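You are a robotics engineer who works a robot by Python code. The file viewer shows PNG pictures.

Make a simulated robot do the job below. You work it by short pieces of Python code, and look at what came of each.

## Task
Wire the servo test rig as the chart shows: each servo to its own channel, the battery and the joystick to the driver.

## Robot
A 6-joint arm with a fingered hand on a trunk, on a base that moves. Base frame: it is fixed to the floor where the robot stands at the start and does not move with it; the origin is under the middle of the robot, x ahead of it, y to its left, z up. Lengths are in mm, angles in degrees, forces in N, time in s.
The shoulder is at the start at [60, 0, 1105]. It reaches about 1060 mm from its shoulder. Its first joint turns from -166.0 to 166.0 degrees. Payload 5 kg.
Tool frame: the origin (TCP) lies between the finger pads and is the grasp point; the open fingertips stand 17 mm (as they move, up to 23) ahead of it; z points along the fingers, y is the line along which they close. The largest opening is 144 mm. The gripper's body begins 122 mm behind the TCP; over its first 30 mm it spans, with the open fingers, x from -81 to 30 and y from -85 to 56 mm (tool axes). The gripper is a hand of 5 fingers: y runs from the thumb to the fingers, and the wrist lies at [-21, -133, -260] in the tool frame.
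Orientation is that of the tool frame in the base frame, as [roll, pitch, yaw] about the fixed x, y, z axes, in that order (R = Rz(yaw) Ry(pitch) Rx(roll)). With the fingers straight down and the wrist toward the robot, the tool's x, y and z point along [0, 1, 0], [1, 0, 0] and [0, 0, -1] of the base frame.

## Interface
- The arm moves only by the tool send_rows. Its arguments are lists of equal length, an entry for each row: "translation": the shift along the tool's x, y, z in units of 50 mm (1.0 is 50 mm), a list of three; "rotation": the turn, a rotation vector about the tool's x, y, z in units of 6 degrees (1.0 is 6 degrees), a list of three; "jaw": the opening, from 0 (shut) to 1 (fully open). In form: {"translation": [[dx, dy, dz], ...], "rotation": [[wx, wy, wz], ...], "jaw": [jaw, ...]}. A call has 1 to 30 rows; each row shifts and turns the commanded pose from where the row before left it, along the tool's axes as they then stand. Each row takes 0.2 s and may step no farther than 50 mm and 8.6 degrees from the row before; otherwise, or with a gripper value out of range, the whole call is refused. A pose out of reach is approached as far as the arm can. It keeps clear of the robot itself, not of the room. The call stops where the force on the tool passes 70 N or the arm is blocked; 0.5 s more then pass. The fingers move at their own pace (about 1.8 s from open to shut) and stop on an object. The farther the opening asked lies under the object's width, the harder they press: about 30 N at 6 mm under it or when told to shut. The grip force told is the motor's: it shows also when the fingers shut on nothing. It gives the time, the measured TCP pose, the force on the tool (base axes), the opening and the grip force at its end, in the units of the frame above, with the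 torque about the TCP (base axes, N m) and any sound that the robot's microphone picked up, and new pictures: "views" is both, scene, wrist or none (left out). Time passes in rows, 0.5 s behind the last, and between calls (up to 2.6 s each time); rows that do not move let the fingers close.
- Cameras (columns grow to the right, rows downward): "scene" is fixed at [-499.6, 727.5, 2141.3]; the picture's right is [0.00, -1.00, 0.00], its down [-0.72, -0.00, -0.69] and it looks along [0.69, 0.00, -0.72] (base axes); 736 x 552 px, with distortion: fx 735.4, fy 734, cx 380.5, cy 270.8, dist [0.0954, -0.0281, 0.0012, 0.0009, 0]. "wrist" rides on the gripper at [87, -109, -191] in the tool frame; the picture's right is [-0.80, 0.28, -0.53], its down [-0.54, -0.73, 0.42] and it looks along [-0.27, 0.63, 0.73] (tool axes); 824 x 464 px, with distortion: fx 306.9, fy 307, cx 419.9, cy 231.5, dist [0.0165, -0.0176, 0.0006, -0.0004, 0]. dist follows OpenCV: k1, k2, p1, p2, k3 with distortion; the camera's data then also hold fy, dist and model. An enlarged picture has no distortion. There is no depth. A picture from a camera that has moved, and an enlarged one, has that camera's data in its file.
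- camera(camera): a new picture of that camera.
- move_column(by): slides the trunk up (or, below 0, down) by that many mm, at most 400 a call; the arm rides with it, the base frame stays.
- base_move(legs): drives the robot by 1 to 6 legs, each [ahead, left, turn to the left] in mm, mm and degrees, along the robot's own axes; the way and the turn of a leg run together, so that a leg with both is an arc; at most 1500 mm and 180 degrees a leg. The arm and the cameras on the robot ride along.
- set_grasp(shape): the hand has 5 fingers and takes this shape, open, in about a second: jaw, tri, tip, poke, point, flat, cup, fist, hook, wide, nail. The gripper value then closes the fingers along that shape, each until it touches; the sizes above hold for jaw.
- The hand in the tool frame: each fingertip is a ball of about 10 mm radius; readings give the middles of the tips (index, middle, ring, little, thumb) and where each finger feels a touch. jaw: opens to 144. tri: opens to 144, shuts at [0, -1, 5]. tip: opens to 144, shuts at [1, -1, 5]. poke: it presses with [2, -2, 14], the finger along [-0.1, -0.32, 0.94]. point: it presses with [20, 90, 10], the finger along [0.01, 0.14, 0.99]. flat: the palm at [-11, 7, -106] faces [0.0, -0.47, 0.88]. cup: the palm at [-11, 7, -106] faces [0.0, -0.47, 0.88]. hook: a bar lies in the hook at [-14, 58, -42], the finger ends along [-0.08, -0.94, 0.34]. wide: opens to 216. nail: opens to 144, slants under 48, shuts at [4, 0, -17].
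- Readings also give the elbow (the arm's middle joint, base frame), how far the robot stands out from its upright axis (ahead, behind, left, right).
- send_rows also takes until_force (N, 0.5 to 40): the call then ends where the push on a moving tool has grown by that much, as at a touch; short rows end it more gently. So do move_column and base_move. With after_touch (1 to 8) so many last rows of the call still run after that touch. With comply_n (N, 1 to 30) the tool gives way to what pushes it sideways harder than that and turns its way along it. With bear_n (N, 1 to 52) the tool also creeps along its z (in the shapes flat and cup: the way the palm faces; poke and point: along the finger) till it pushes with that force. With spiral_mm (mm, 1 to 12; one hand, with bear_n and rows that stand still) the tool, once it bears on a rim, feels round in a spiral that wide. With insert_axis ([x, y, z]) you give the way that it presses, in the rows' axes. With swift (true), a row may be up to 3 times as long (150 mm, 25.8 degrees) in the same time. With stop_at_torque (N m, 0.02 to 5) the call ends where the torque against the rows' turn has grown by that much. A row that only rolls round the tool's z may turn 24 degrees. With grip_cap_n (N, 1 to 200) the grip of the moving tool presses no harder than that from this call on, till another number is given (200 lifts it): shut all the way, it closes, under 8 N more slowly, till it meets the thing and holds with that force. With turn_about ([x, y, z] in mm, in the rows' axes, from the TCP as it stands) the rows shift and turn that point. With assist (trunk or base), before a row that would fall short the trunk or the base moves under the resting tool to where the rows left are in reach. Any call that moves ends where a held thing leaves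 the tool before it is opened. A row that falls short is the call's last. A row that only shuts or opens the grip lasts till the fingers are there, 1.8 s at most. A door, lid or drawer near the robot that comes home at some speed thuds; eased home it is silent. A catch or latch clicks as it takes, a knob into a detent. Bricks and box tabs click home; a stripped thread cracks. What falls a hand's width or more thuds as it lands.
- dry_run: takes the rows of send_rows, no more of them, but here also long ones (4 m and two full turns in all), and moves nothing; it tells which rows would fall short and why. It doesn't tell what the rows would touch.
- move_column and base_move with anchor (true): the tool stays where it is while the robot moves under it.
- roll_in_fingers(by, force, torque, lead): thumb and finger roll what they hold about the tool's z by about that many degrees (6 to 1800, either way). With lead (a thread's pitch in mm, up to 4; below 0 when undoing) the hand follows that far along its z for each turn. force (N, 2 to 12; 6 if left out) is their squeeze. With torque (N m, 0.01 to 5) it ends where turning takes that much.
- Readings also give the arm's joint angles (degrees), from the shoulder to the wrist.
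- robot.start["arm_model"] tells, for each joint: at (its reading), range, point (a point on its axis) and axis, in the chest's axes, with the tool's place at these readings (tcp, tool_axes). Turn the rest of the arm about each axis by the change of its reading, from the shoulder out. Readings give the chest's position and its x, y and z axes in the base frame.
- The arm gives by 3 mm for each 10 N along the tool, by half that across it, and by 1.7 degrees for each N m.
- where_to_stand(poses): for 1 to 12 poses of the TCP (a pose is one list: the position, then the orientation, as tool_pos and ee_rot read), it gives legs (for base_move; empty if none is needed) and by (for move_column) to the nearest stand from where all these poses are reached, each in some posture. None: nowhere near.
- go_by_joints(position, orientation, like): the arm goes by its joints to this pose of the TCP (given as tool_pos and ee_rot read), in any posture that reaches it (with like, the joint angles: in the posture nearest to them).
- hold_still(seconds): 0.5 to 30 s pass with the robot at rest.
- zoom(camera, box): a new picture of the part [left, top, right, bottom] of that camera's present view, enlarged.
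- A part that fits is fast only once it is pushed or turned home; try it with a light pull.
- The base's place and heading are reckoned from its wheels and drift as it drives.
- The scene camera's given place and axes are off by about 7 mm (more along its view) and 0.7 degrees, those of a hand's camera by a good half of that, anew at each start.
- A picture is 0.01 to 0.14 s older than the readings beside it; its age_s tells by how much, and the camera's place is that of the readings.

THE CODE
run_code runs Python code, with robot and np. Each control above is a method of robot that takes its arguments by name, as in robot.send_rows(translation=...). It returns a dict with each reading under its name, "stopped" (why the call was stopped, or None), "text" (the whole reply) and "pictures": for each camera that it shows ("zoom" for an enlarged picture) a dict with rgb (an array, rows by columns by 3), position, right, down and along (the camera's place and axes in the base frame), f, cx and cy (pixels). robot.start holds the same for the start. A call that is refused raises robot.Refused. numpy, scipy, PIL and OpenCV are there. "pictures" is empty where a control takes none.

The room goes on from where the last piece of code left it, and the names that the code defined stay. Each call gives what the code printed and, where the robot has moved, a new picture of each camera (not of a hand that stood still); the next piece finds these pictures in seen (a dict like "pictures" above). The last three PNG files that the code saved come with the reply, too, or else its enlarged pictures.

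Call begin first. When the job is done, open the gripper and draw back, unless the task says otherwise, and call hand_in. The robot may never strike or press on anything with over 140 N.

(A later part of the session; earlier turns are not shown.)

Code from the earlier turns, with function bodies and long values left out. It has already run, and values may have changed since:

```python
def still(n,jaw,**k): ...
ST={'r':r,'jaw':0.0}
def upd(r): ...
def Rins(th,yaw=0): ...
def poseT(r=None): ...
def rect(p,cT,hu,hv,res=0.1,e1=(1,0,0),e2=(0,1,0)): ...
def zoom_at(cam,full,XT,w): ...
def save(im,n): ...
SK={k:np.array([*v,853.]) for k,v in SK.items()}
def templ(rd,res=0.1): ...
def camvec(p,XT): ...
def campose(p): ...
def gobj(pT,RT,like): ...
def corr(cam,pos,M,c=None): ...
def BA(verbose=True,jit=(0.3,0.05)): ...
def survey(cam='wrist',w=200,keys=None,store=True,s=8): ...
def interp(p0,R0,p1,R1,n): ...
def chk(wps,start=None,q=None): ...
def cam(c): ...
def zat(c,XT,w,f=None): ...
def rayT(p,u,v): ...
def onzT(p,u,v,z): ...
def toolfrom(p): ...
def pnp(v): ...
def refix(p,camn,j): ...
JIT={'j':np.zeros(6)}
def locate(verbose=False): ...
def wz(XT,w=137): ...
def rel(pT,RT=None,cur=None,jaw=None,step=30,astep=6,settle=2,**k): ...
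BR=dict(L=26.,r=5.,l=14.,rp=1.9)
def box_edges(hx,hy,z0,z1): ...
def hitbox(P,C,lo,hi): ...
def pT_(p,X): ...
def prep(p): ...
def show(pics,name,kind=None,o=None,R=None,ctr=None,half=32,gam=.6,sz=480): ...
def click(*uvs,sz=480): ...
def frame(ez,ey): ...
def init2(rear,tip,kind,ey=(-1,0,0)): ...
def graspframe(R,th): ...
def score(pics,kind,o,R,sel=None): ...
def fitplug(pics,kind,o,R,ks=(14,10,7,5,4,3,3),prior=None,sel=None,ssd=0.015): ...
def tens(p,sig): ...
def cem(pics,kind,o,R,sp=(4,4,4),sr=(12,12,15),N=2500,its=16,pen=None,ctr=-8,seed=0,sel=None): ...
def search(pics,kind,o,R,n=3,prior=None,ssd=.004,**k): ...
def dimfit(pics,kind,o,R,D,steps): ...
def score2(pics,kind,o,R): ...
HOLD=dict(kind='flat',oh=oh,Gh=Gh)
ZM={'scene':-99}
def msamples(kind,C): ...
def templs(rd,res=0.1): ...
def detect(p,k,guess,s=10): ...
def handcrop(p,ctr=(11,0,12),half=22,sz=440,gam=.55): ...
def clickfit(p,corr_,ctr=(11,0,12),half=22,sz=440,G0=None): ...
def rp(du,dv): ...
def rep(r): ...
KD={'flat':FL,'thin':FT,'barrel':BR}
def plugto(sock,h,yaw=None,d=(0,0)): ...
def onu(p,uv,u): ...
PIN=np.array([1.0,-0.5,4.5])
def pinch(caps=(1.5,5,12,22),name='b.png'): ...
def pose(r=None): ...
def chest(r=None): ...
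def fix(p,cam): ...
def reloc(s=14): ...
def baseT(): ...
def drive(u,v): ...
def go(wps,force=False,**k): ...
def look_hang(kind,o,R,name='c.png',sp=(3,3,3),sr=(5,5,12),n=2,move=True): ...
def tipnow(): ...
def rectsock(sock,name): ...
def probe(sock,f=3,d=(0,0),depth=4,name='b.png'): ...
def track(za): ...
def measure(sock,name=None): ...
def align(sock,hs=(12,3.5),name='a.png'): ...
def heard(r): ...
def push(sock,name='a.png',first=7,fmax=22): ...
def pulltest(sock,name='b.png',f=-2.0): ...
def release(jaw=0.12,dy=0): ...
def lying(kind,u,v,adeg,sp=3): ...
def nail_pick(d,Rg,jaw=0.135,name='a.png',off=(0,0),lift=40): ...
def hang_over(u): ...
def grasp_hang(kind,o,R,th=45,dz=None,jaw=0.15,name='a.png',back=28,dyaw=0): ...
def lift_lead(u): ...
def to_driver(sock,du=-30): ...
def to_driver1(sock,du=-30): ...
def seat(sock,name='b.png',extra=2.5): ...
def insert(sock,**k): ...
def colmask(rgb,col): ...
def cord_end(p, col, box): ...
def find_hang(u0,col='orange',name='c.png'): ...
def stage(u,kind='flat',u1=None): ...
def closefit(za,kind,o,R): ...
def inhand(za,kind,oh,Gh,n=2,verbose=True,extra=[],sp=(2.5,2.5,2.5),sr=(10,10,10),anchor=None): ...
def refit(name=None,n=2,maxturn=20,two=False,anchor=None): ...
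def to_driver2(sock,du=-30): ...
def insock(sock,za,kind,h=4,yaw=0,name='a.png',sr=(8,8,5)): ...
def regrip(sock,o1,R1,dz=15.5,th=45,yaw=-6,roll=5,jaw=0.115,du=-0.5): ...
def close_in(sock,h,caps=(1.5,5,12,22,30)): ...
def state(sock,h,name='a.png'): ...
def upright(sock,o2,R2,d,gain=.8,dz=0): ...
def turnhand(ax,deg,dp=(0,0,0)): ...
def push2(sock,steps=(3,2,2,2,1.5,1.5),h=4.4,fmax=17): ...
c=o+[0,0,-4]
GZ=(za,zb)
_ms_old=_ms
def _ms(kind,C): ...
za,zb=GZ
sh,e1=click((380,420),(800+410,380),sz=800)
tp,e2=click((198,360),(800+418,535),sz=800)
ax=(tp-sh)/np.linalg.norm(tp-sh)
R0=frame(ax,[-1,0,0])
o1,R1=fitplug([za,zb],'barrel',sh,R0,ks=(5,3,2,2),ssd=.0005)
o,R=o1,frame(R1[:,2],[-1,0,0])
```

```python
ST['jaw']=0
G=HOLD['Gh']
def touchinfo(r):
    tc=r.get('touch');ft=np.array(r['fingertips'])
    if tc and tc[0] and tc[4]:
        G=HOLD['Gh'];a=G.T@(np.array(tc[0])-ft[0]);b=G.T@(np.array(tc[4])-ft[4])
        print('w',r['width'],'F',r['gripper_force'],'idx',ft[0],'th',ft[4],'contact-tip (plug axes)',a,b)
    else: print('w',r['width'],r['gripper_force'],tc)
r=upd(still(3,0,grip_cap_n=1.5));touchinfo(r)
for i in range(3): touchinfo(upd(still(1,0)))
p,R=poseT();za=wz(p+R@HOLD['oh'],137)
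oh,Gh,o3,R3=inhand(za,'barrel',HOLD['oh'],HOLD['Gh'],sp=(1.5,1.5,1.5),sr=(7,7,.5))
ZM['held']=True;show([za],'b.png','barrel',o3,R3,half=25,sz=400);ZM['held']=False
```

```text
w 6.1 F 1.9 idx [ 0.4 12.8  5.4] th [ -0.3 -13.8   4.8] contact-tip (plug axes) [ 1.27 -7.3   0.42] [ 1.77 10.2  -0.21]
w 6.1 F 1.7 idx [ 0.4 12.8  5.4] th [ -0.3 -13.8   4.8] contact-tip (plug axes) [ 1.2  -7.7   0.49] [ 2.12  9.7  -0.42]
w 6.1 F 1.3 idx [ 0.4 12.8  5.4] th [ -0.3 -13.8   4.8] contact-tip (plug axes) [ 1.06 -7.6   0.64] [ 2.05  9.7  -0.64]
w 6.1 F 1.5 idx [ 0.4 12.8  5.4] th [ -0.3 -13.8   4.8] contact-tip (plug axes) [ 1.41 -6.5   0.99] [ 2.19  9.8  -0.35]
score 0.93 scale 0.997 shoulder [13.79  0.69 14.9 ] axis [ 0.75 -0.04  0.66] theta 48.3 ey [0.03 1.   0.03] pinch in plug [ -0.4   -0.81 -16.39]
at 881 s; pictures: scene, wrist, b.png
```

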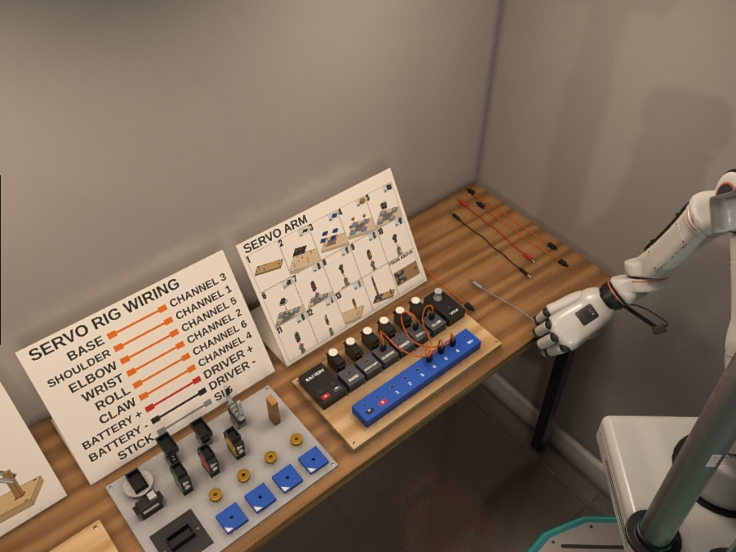

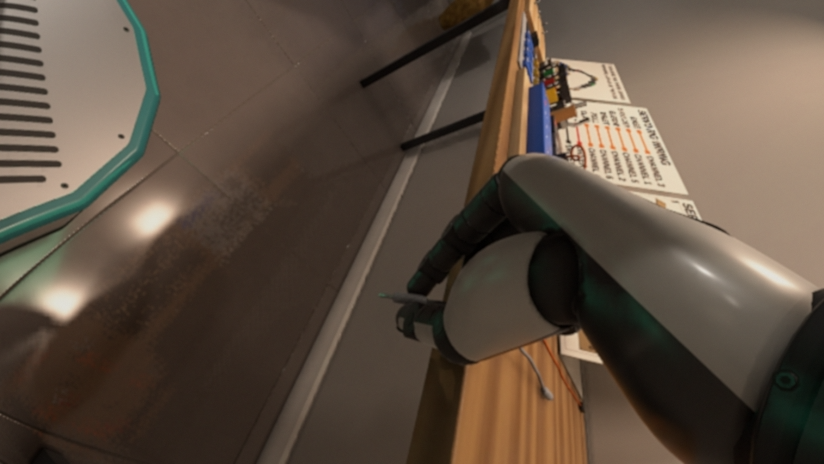

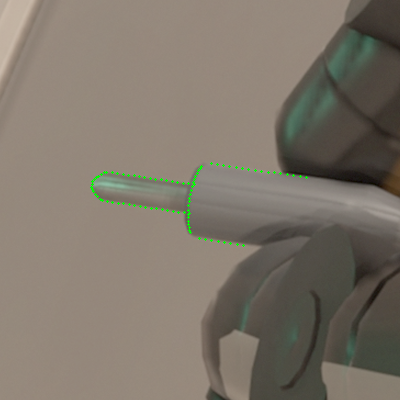

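```python
def offs(n=3):
    e=[]
    for i in range(n):
        r=upd(still(1,0));tc=r['touch'];ft=np.array(r['fingertips']);G=HOLD['Gh']
        if not(tc and tc[0] and tc[4]): raise RuntimeError('no touch')
        a=G.T@(np.array(tc[0])-ft[0]);b=G.T@(np.array(tc[4])-ft[4]);e.append((a[0]/np.linalg.norm(a)*12+b[0]/np.linalg.norm(b)*14.4)/2)
    return float(np.mean(e))
def centre(tries=3):
    for i in range(tries):
        ST['jaw']=0;upd(still(3,0,grip_cap_n=1.5));e=offs();print('offset',e,ST['r']['width'])
        if abs(e)<.7: return
        ST['jaw']=0.12;upd(still(3,0.12));p,R=poseT();rel(p+e*(R@HOLD['Gh'][:,0]),R,cur=(p,R),settle=2)
    raise RuntimeError('not centred')
centre();pinch(caps=(5,12,22));touchinfo(ST['r']);print(offs())
```

```text
offset 2.501422597795773 6.1
Traceback (most recent call last):
  File "code126", line 14, in <module>
    centre();pinch(caps=(5,12,22));touchinfo(ST['r']);print(offs())
    ~~~~~~^^
  File "code126", line 10, in centre
    ST['jaw']=0;upd(still(3,0,grip_cap_n=1.5));e=offs();print('offset',e,ST['r']['width'])
                                                 ~~~~^^
  File "code126", line 4, in offs
    r=upd(still(1,0));tc=r['touch'];ft=np.array(r['fingertips']);G=HOLD['Gh']
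                         ~^^^^^^^^^
KeyError: 'touch'
at 887 s; pictures: scene, wrist
```

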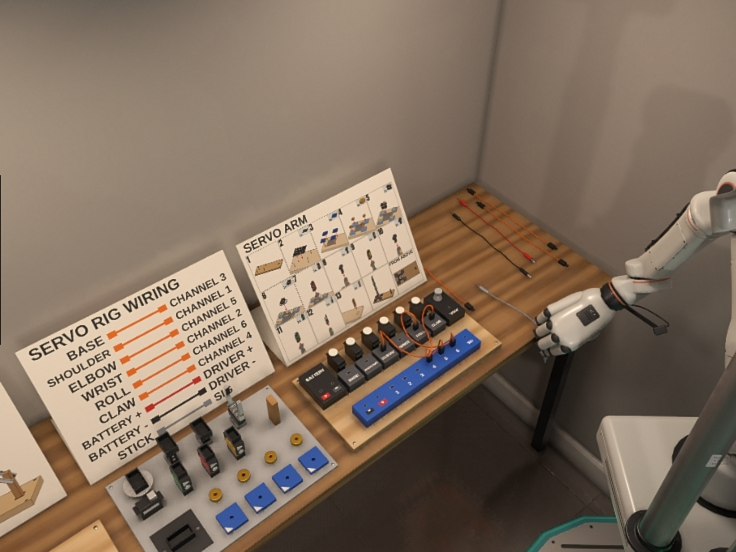

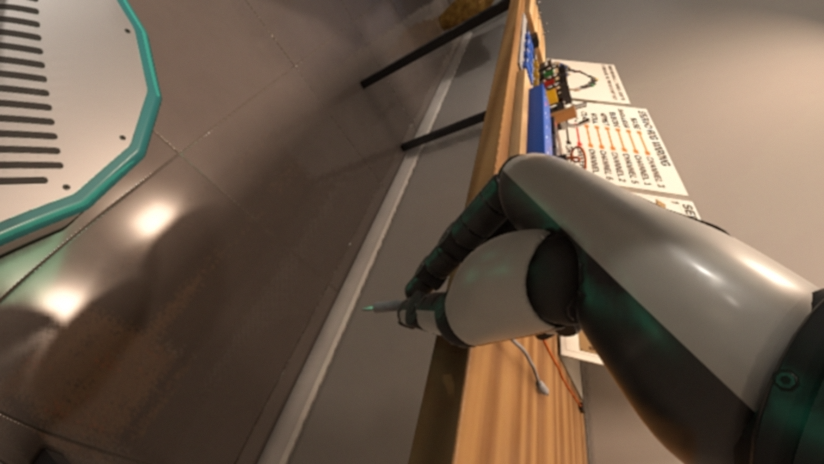

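```python
r=ST['r'];print(r['width'],r['fingertips'],r.get('touch'))
p,R=poseT();c=p+[0,0,-20];JIT['j']=np.zeros(6)
za=wz(c,160);zb=zat('scene',c,70)
show([za,zb],'a.png',ctr=c,half=45,sz=600)
c2=np.array([120,780,820.]);show([zat('scene',c2,160)],'b.png',ctr=c2,half=150,sz=600)
```

```text
0.0 [[1.8, 10.2, 7.2], [-11.9, -4.7, -70.9], [-34.7, -9.7, -81.8], [-52.1, -12.4, -91.3], [0.0, -7.5, 5.8]] None
at 887 s; pictures: a.png, b.png
```

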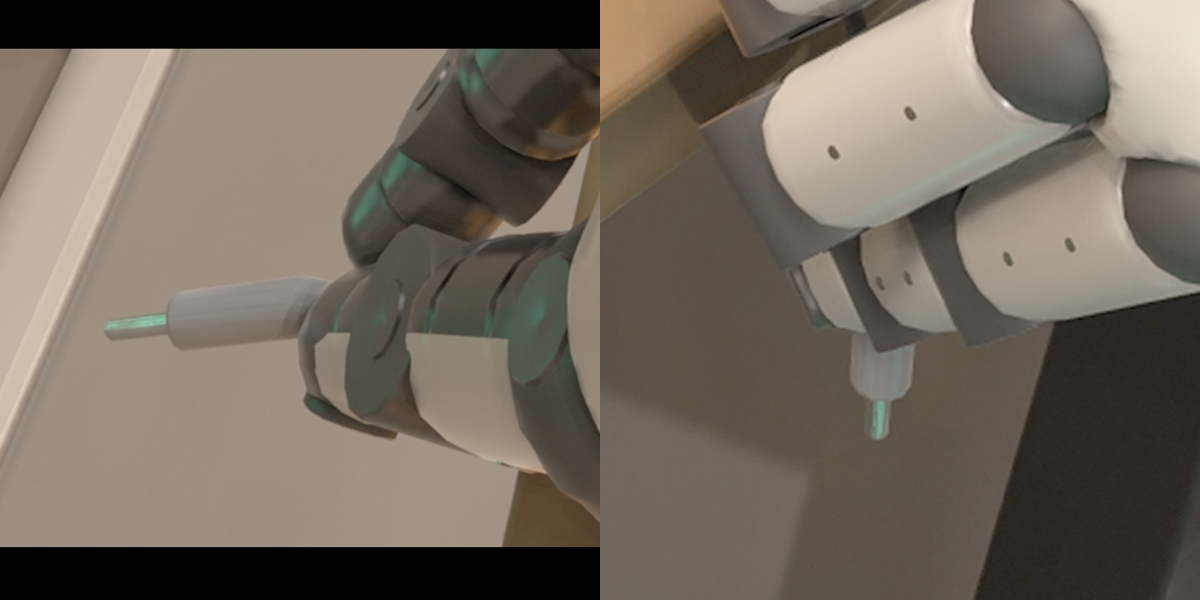

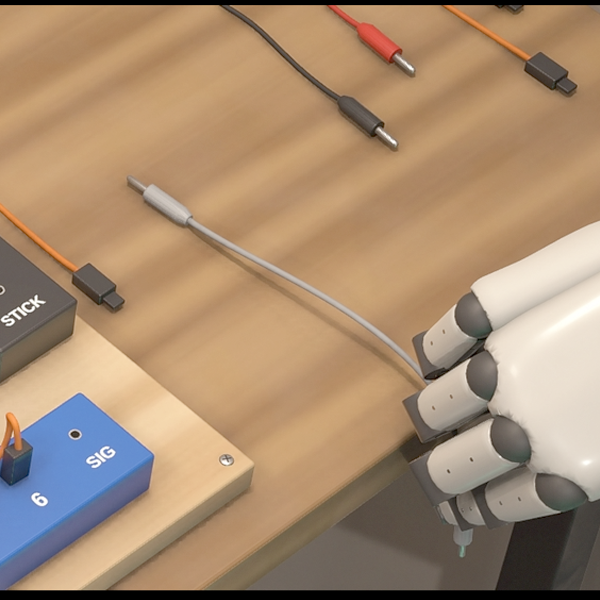

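```python
sh,e1=click((170,322),(600+880-600,385),sz=600) if False else (None,None)
show([za,zb],'a.png',ctr=c,half=45,sz=600)
sh,e1=click((172,321),(881,383),sz=600);tp,e2=click((104,329),(877,437),sz=600);print(sh,e1,tp,e2)
def farplug():
    z=zat('scene',np.array([100,860,825.]),80);im=z['rgb'].astype(float);m=(np.abs(im[...,0]-im[...,2])<22)&(im.sum(2)>420)
    yy,xx=np.nonzero(m[:400,:500]);return np.round([np.percentile(xx,2),np.percentile(yy,2)],1)
f0=farplug();ST['jaw']=0.15;upd(still(2,0.15));f1=farplug();print(f0,f1)
c=sh+[0,0,4];za=wz(c,160);zb=zat('scene',c,60);ZM['held']=False
o,R,s=search([za,zb],'barrel',sh,frame((tp-sh)/np.linalg.norm(tp-sh),[-1,0,0]),sp=(3,3,3),sr=(8,8,.3),n=2,sel=lambda P:P[:,2]>-12)
print(o,R[:,2],s);show([za,zb],'a.png','barrel',o,R,half=35,sz=500);ST['cur']=toolfrom(za)
```

```text
[127.11 662.44 739.23] [0.6, 0.6] [128.32 661.5  726.51] [0.43, 0.43]
[359. 223.] [389. 247.]
[120.04 660.16 733.17] [-0.09 -0.08 -0.99] 0.7361830472946167
at 889 s; pictures: scene, wrist, a.png
```

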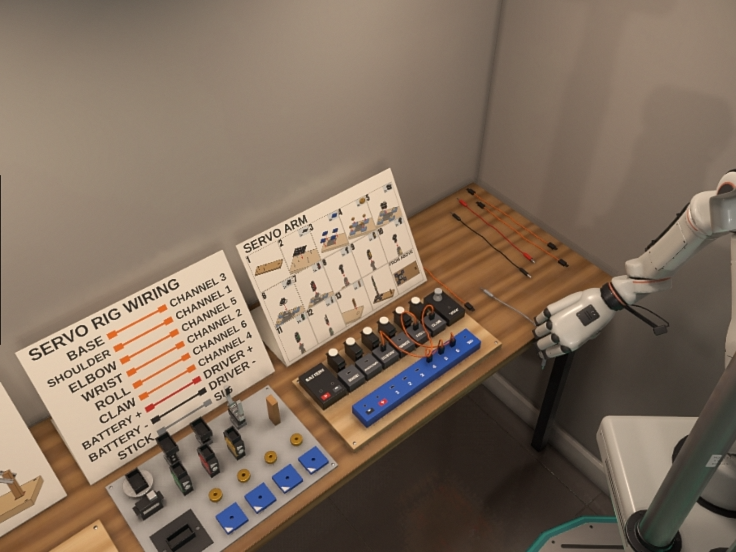

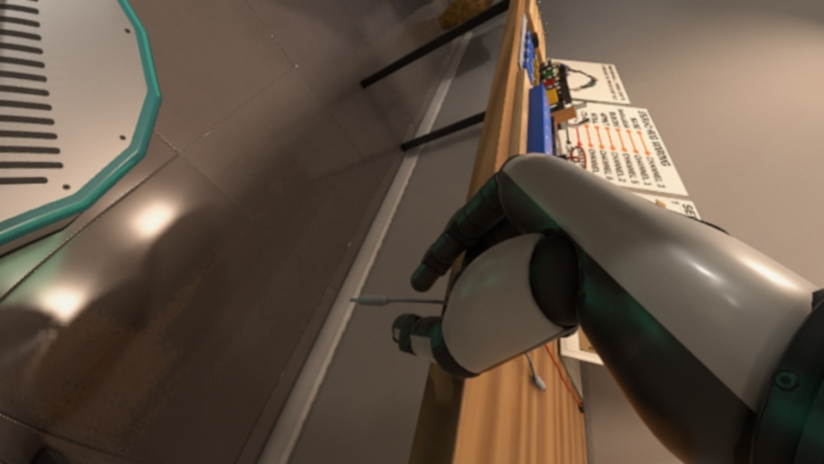

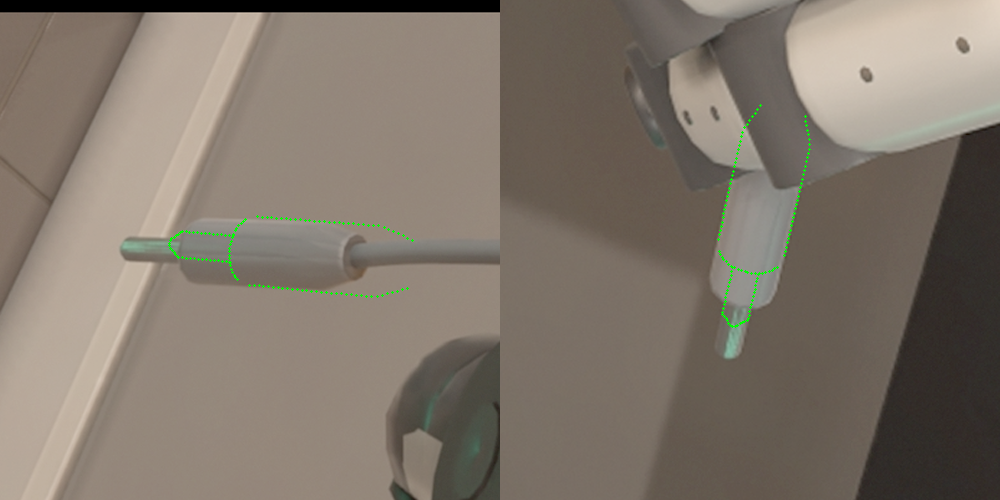

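```python
f2=farplug();print('far plug',f1,f2)
c=np.array([119,659,727.]);za=wz(c,200);zb=zat('scene',c,70);ZM['held']=False
best=None
for z0 in (727,718,708):
    o,R,s=search([za,zb],'barrel',np.array([119.3,659.5,z0]),frame([-.09,-.08,-.99],[-1,0,0]),sp=(2,2,3),sr=(4,4,.3),n=1,N=800,sel=lambda P:P[:,2]>-14)
    print(z0,o,R[:,2],s)
    if best is None or s>best[2]: best=(o,R,s)
o,R,s=best;show([za,zb],'c.png','barrel',o,R,half=35,sz=500);ST['cur']=toolfrom(za)
if s>.8:
    R=frame(R[:,2],[-1,0,0]);dz=16.5;Rg,G=graspframe(R,44);pg=o-dz*R[:,2]-Rg@PIN+1.0*R[:,0]
    go([(pg,Rg)],step=12,astep=5,settle=2)
    JIT['j']=np.zeros(6);za=wz(o,137);pt,Rt=toolfrom(za)
    o2,R2,s=closefit(za,'barrel',o,R);d=R2.T@(pt+Rt@PIN-o2);print('pinch point in plug frame',d,'score %.2f'%s)
    show([za],'a.png','barrel',o2,R2,half=25,sz=400)
    if s>.8 and np.linalg.norm(d-[0,0,-dz])<6:
        rel(o2-dz*R2[:,2]-Rt@PIN+1.0*R2[:,0],Rt,cur=(pt,Rt),settle=1);HOLD.update(kind='barrel',oh=PIN+dz*G[:,2],Gh=G)
        ST['jaw']=0;r=upd(still(3,0,grip_cap_n=1.5));touchinfo(r)
```

```text
far plug [389. 247.] [402. 253.]
727 [119.87 659.8  724.23] [-0.05 -0.06 -1.  ] 0.954783022403717
718 [119.86 659.81 724.24] [-0.05 -0.06 -1.  ] 0.9546135663986206
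708 [119.86 659.81 724.21] [-0.05 -0.06 -1.  ] 0.95452880859375
pinch point in plug frame [  2.25   0.18 -17.57] score 0.96
w 2.9 F 1.5 idx [ 0.8 11.7  6.1] th [  0.  -15.    4.2] contact-tip (plug axes) [-1.55 -7.4   0.45] [-2.33 10.    0.39]
at 892 s; pictures: scene, wrist, c.png, a.png
```

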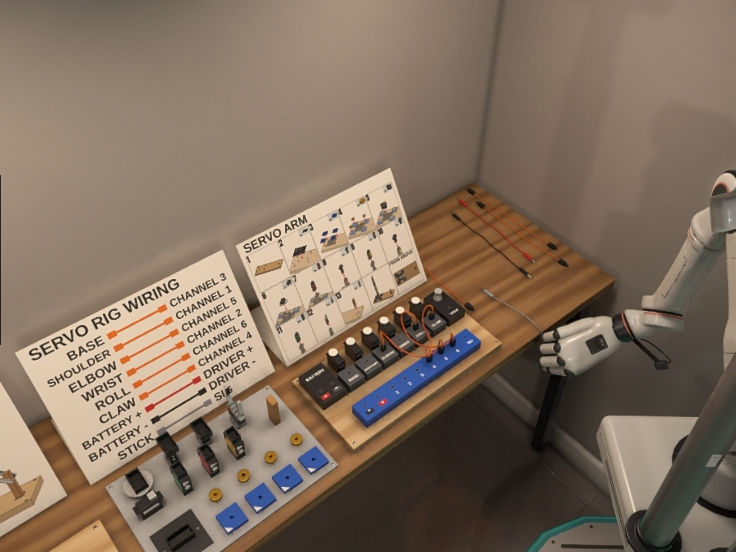

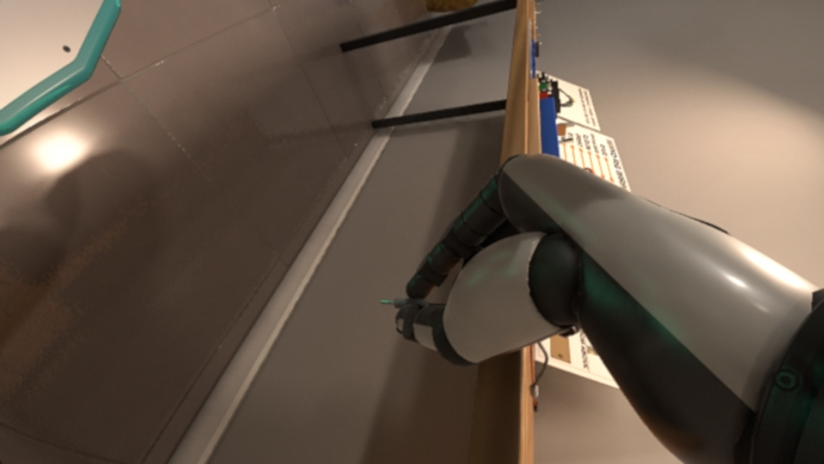

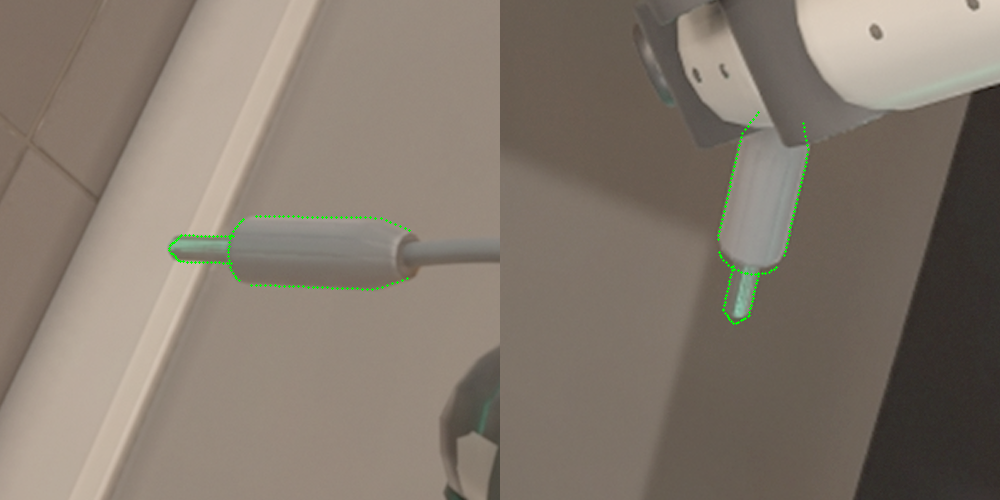

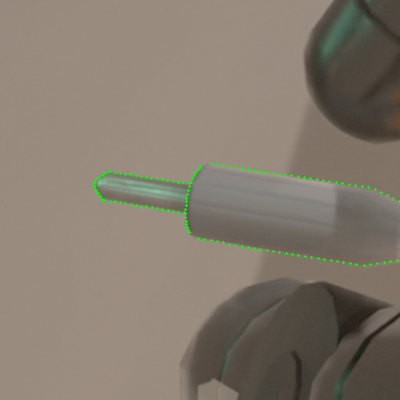

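```python
print(offs(2))
for cap in (4,8,12):
    r=upd(still(3,0,grip_cap_n=cap));touchinfo(r);print(cap,offs(3))
upd(robot.hold_still(seconds=3));print(offs(3))
p,R=poseT();za=wz(p+R@HOLD['oh'],137)
oh,Gh,o3,R3=inhand(za,'barrel',HOLD['oh'],HOLD['Gh'],sp=(1.5,1.5,1.5),sr=(7,7,.5))
ZM['held']=True;show([za],'b.png','barrel',o3,R3,half=25,sz=400);ZM['held']=False
```

```text
-2.009611496919976
w 5.3 F 4.3 idx [ 2.  12.6  5.8] th [  0.5 -14.1   4.1] contact-tip (plug axes) [-1.79 -8.7  -1.03] [-0.56 10.2   0.43]
4 -1.5966020791630342
w 3.0 F 7.8 idx [ 1.6 10.5  6.1] th [ -0.6 -13.2   3.7] contact-tip (plug axes) [-2.27 -6.6  -0.24] [-1.51  8.3   2.57]
8 -2.4066890216553194
w 3.4 F 11.8 idx [ 1.6 10.5  6.1] th [ -0.6 -13.2   3.7] contact-tip (plug axes) [-1.56 -6.9  -0.26] [-1.45  7.8   1.79]
12 -2.8382222740965055
-2.3864527359262993
score 0.94 scale 0.998 shoulder [10.36 -1.43 17.4 ] axis [ 0.68 -0.08  0.73] theta 43.2 ey [0.05 1.   0.06] pinch in plug [  1.16   0.34 -15.41]
at 902 s; pictures: scene, wrist, b.png
```

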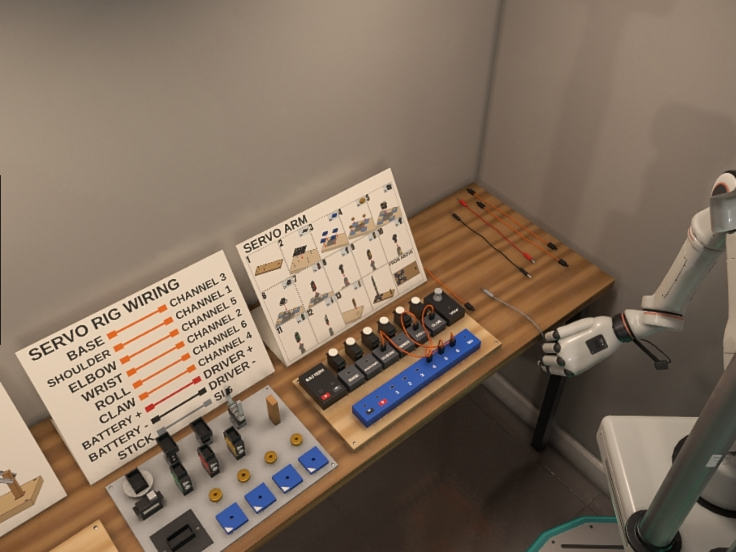

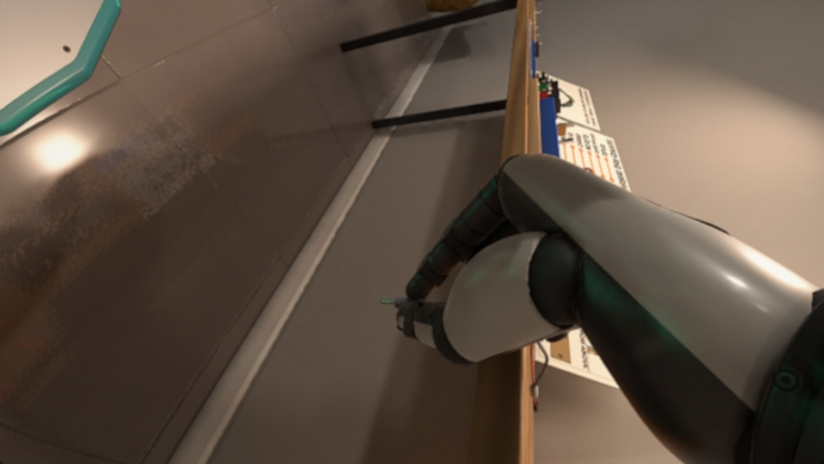

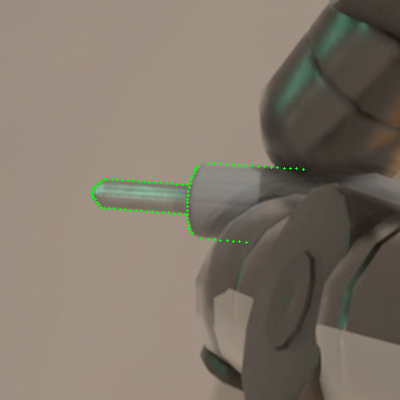

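```python
HOLD.update(oh=oh,Gh=Gh,yaw=0);ST['cur']=toolfrom(za)
go([([120,645,780],Rins(42))],step=10,astep=3,settle=0)
lift_lead(120);print(offs(2))
drive(-150,50);reloc();print(poseT()[0],offs(2))
```

```text
{'contact_force': [-0.8, -0.4, 0.0], 'touch': [[0.0, 4.1, 7.3], None, None, None, [-1.2, -3.9, 6.4]], 'width': 3.7, 'gripper_force': 11.9} [] None
-2.615891456146949
base [-153.06   45.61] None
11 offset [-2.05  1.25] sd [0.35 0.18]
reloc [ 1.34 -0.85  0.04] inliers 11 of 11
[ -60.7   660.85 1165.3 ] -3.266514505291869
at 919 s; pictures: scene, wrist, 1999_zoom.png, 2000_zoom.png, 2001_zoom.png
```

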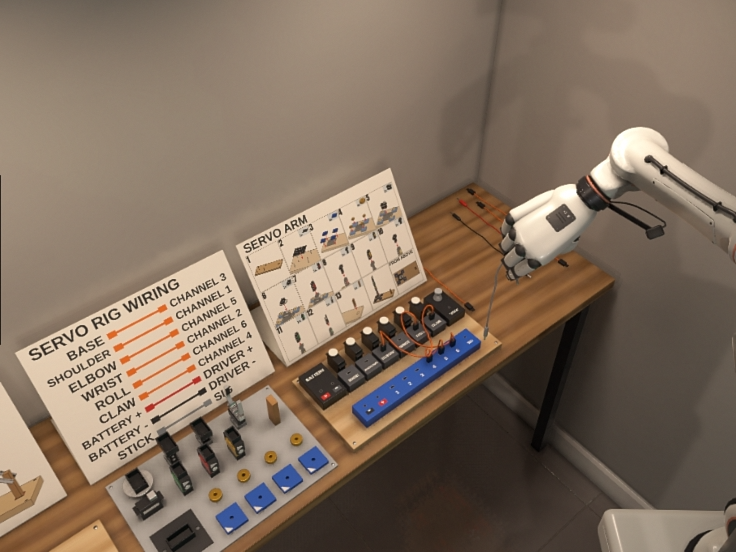

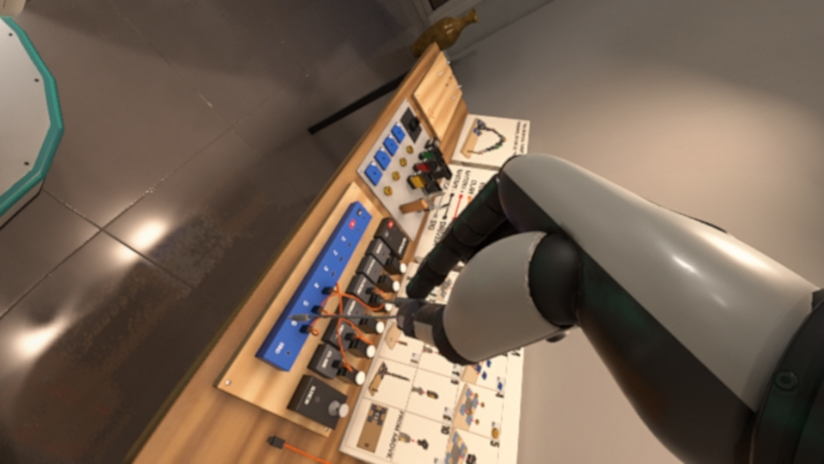

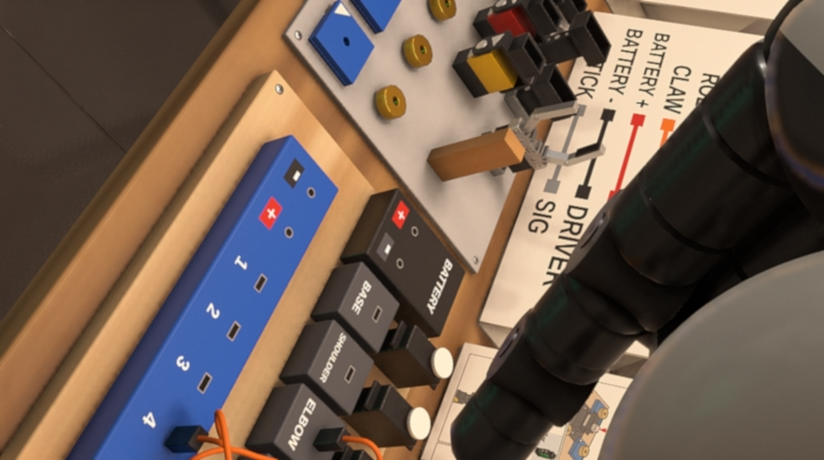

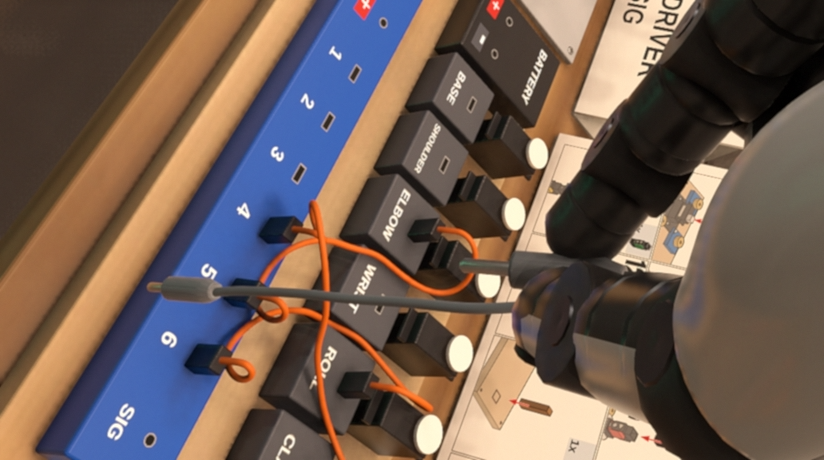

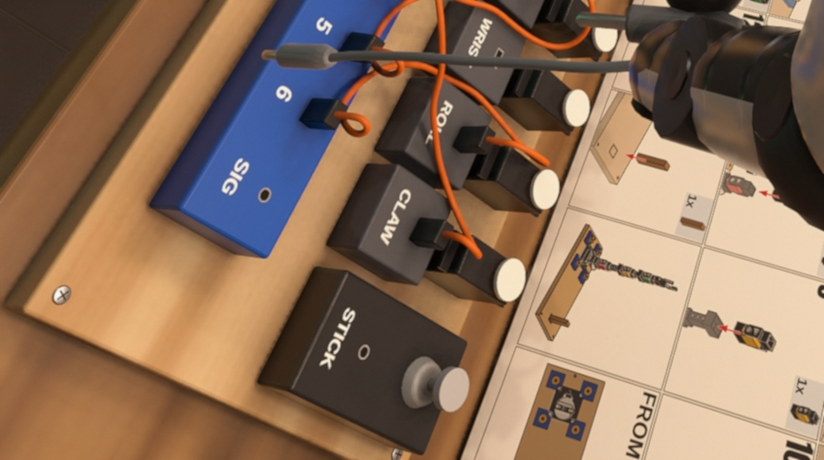

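```python
print(offs(5));refit('b.png',anchor=.7);o1=HOLD['oh'].copy();print(ST['r']['fingertips'])
upd(robot.hold_still(seconds=4));print(offs(5));refit('c.png',anchor=.7);print(HOLD['oh']-o1,ST['r']['fingertips'])
```

```text
-3.1870004161940644
score 0.98 scale 0.998 shoulder [10.41 -1.22 17.57] axis [ 0.71 -0.08  0.7 ] theta 45.0 ey [0.06 1.   0.06] pinch in plug [  1.27   0.22 -15.73]
  turned 1.8 since last sockets 12
[[1.6, 10.5, 6.1], [-11.4, -3.0, -82.4], [-36.3, -7.3, -93.2], [-53.0, -8.0, -100.5], [0.7, -13.4, 4.1]]
-3.327395097316726
score 0.98 scale 0.999 shoulder [10.47 -1.3  17.19] axis [ 0.7  -0.08  0.71] theta 44.8 ey [0.06 1.   0.06] pinch in plug [  1.4    0.08 -15.2 ]
  turned 0.3 since last sockets 12
[ 0.06 -0.08 -0.38] [[1.6, 10.5, 6.1], [-11.4, -3.0, -82.4], [-36.3, -7.3, -93.2], [-53.0, -8.0, -100.5], [-0.7, -11.6, 3.6]]
at 926 s; pictures: scene, wrist, b.png, c.png
```

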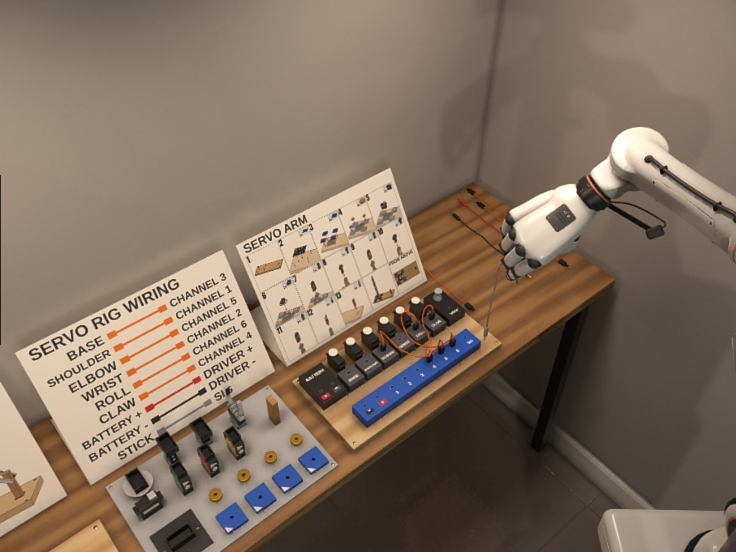

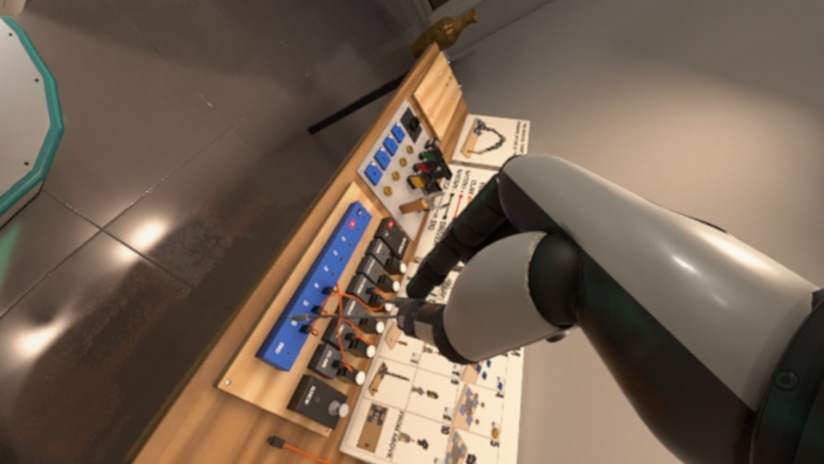

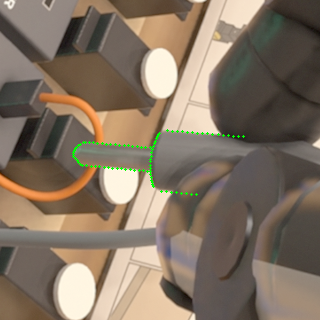

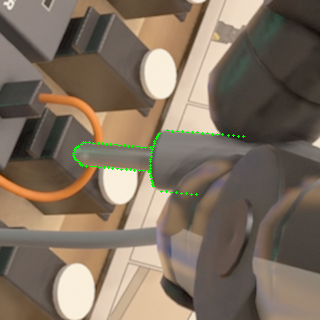

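```python
u=-20;HOLD['yaw']=12
go([([u,600,1155],Rins(20)),([u,600,1020],Rins(15))],step=18,astep=3,settle=0);upd(still(1,0));print(offs(2))
try: refit('b.png',two=True)
except RuntimeError as e: print(e);refit('b.png',anchor=.7)
pt,Rt=plugto('SIG',30)
go([([u,615,960],Rins(20)),([u,680,948],Rins(30,6)),(pt+[18,-20,6],Rt),(pt,Rt)],step=10,astep=3,settle=0,until_force=4);upd(still(2,0))
refit('c.png',anchor=.5);print(offs(2))
c=SK['SIG']+[0,-20,10];show([zat('scene',c,110),wz(c,280)],'a.png',ctr=c,half=80,sz=500)
```

```text
-2.6257564294029065
score 0.97 scale 0.999 shoulder [10.7  -1.5  16.74] axis [ 0.71 -0.08  0.7 ] theta 45.3 ey [0.06 1.   0.06] pinch in plug [  0.86   0.59 -15.17]
  turned 0.6 since last sockets 2
score 0.89 scale 1.000 shoulder [11.05 -0.95 15.94] axis [0.69 0.01 0.72] theta 43.6 ey [-0.01  1.   -0.01] pinch in plug [ -0.2    1.01 -14.78]
  turned 5.5 since last sockets 9
-2.617839798115546
at 943 s; pictures: scene, wrist, b.png, c.png, a.png
```

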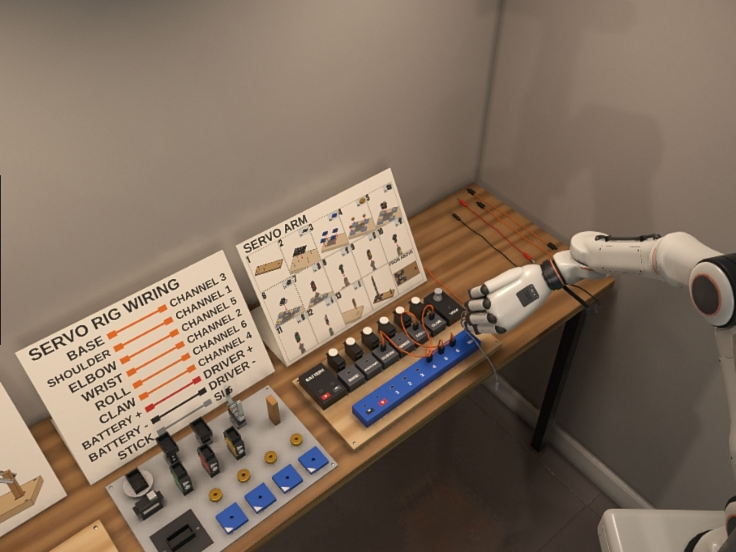

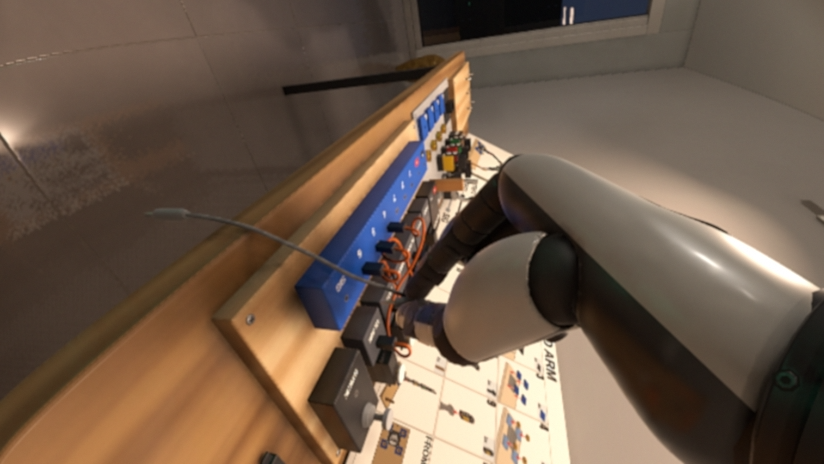

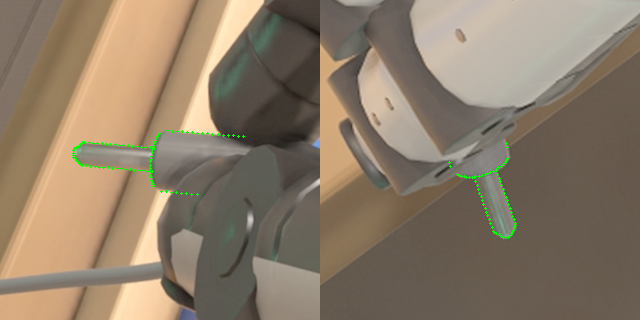

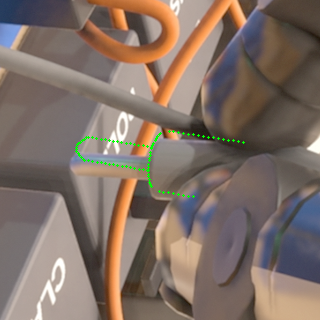

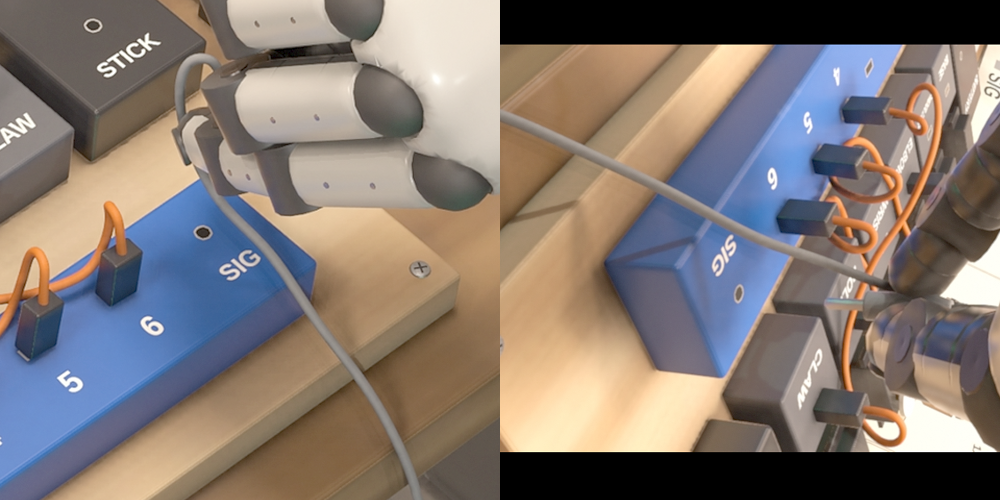

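```python
def setaxis(oh,ax):
    ax=np.array(ax,float);ax/=np.linalg.norm(ax);HOLD.update(oh=np.array(oh,float),Gh=frame(ax,[0,1,0]))
setaxis([10.7,-1.5,16.74],[.71,-.10,.70]);print(HOLD['Gh'])
locate();go([plugto('SIG',9)],step=4,astep=2,settle=2,until_force=3)
refit('c.png',anchor=.4);print(offs(2));rep(ST['r'])
c=SK['SIG']+[0,0,15];show([zat('scene',c,60),wz(c,160)],'a.png',ctr=c,half=35,sz=500)
```

```text
[[ 0.7   0.07  0.71]
 [ 0.    1.   -0.1 ]
 [-0.71  0.07  0.7 ]]
score 0.96 scale 1.002 shoulder [10.7  -1.89 16.85] axis [ 0.71 -0.11  0.7 ] theta 45.2 ey [0.08 0.99 0.08] pinch in plug [  0.66   0.23 -15.18]
  turned 0.8 since last sockets 7
-2.243698495576094
{'contact_force': [0.3, 0.4, -0.2], 'touch': [[0.2, 3.9, 7.1], None, None, None, [0.2, -3.8, 6.1]], 'width': 4.6, 'gripper_force': 12.2} [] None
at 946 s; pictures: scene, wrist, c.png, a.png
```

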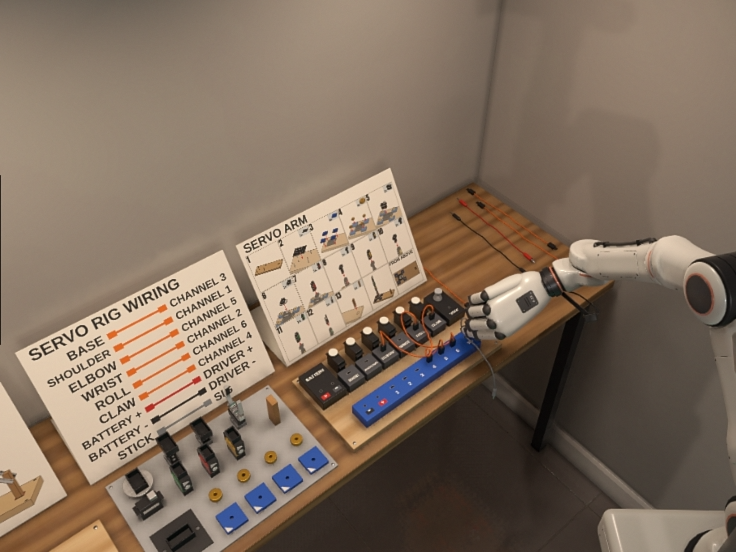

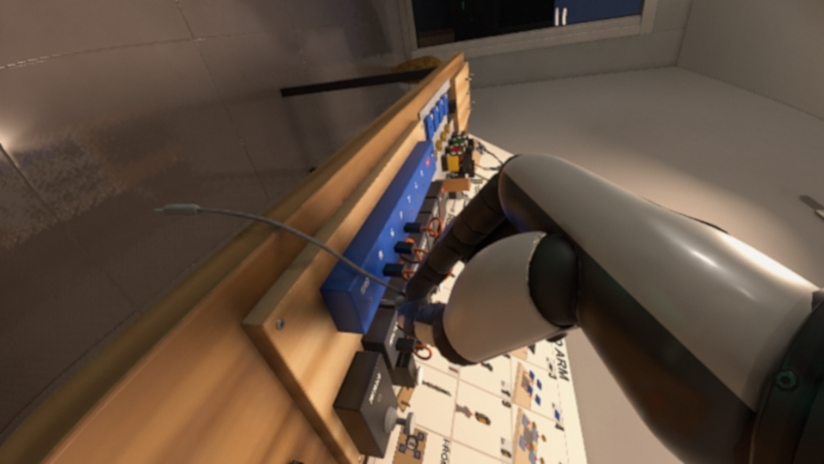

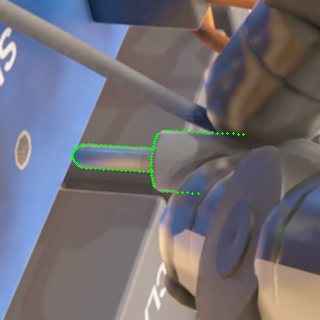

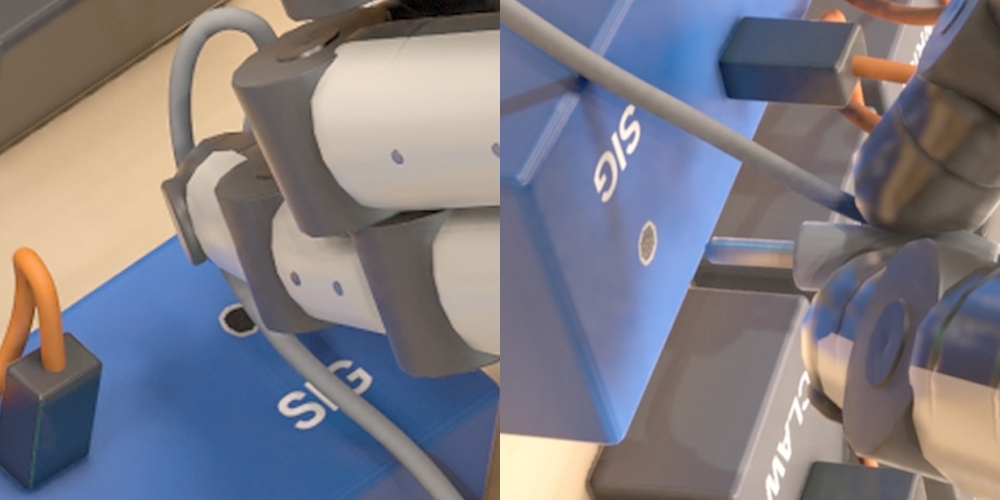

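```python
align('SIG',hs=(3.5,),name='b.png');probe('SIG',f=2.5,depth=5,name='a.png')
```

```text
track score 0.95 shift [-0.04  0.01 -0.02] turn 0.2
  n 6 tip-socket [0.37 0.01 3.95] axis [-0.    0.01 -1.  ] twist 12.2
{'contact_force': [0.4, -0.2, 2.0], 'touch': [[-0.1, 4.3, 6.0], None, None, None, [-1.3, -4.0, 6.0]], 'width': 5.2, 'gripper_force': 12.1} [] None
tip by hand pose [-0.23  0.22 -4.32] 8
at 951 s; pictures: scene, wrist, b.png, a.png
```

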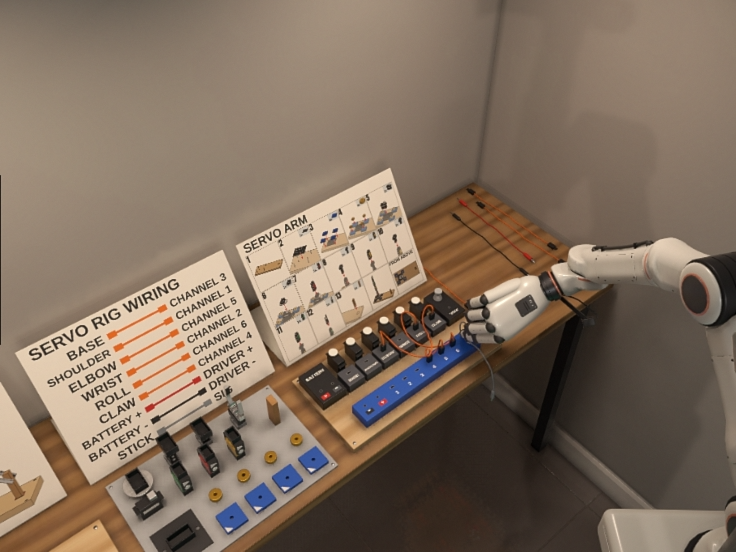

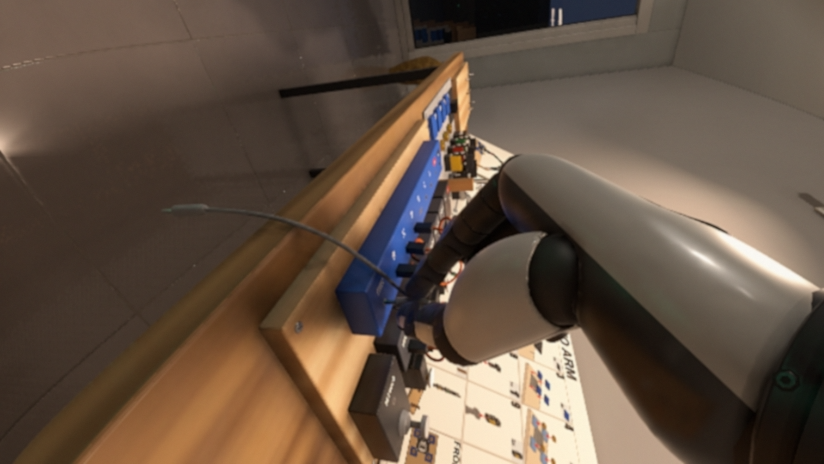

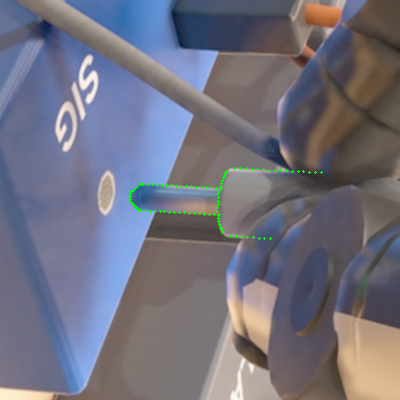

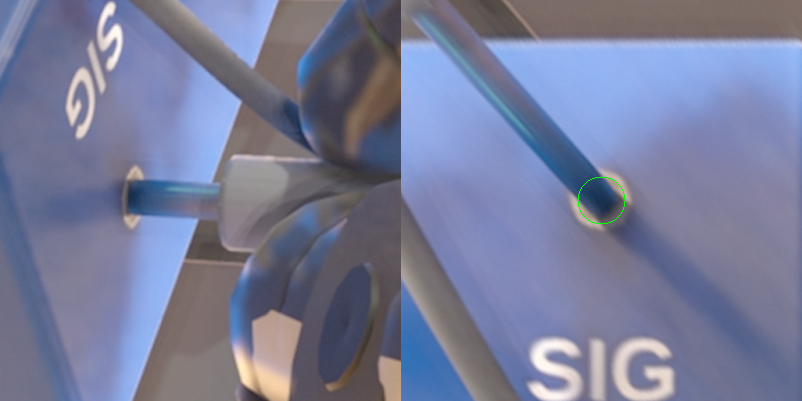

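```python
p,R=ST['cur'];r=rel(p+[0,0,-6],R,step=.8,settle=2,until_force=4);rep(r)
locate();print(tipnow()-SK['SIG'])
r=upd(still(3,0,grip_cap_n=22));rep(r);print(offs(2));rectsock('SIG','b.png')
o2,R2,d=state('SIG',float(tipnow()[2]-SK['SIG'][2]+14))
```

```text
{'contact_force': [0.0, 0.7, 4.8], 'touch': [[-0.4, 3.9, 6.6], None, None, None, [-1.4, -3.7, 6.1]], 'width': 5.1, 'gripper_force': 12.4} [] None
[  0.57   1.01 -11.11]
{'contact_force': [-1.2, 0.9, 4.9], 'touch': [[-0.1, 5.1, 6.7], None, None, None, [-1.4, -3.4, 4.7]], 'width': 3.0, 'gripper_force': 22.8} [] None
-3.559109859632891
in socket: shoulder [0.31 0.4  2.89] axis [ 0.03 -0.02 -1.  ] score 0.93
   pinch in plug [  2.14  -1.15 -15.32] F(u,v,w) [-0.82 -1.41  4.79] idx [1.6, 10.5, 6.1] th [-0.6, -10.2, 2.9] w 3.0 []
at 954 s; pictures: scene, wrist, b.png, a.png
```

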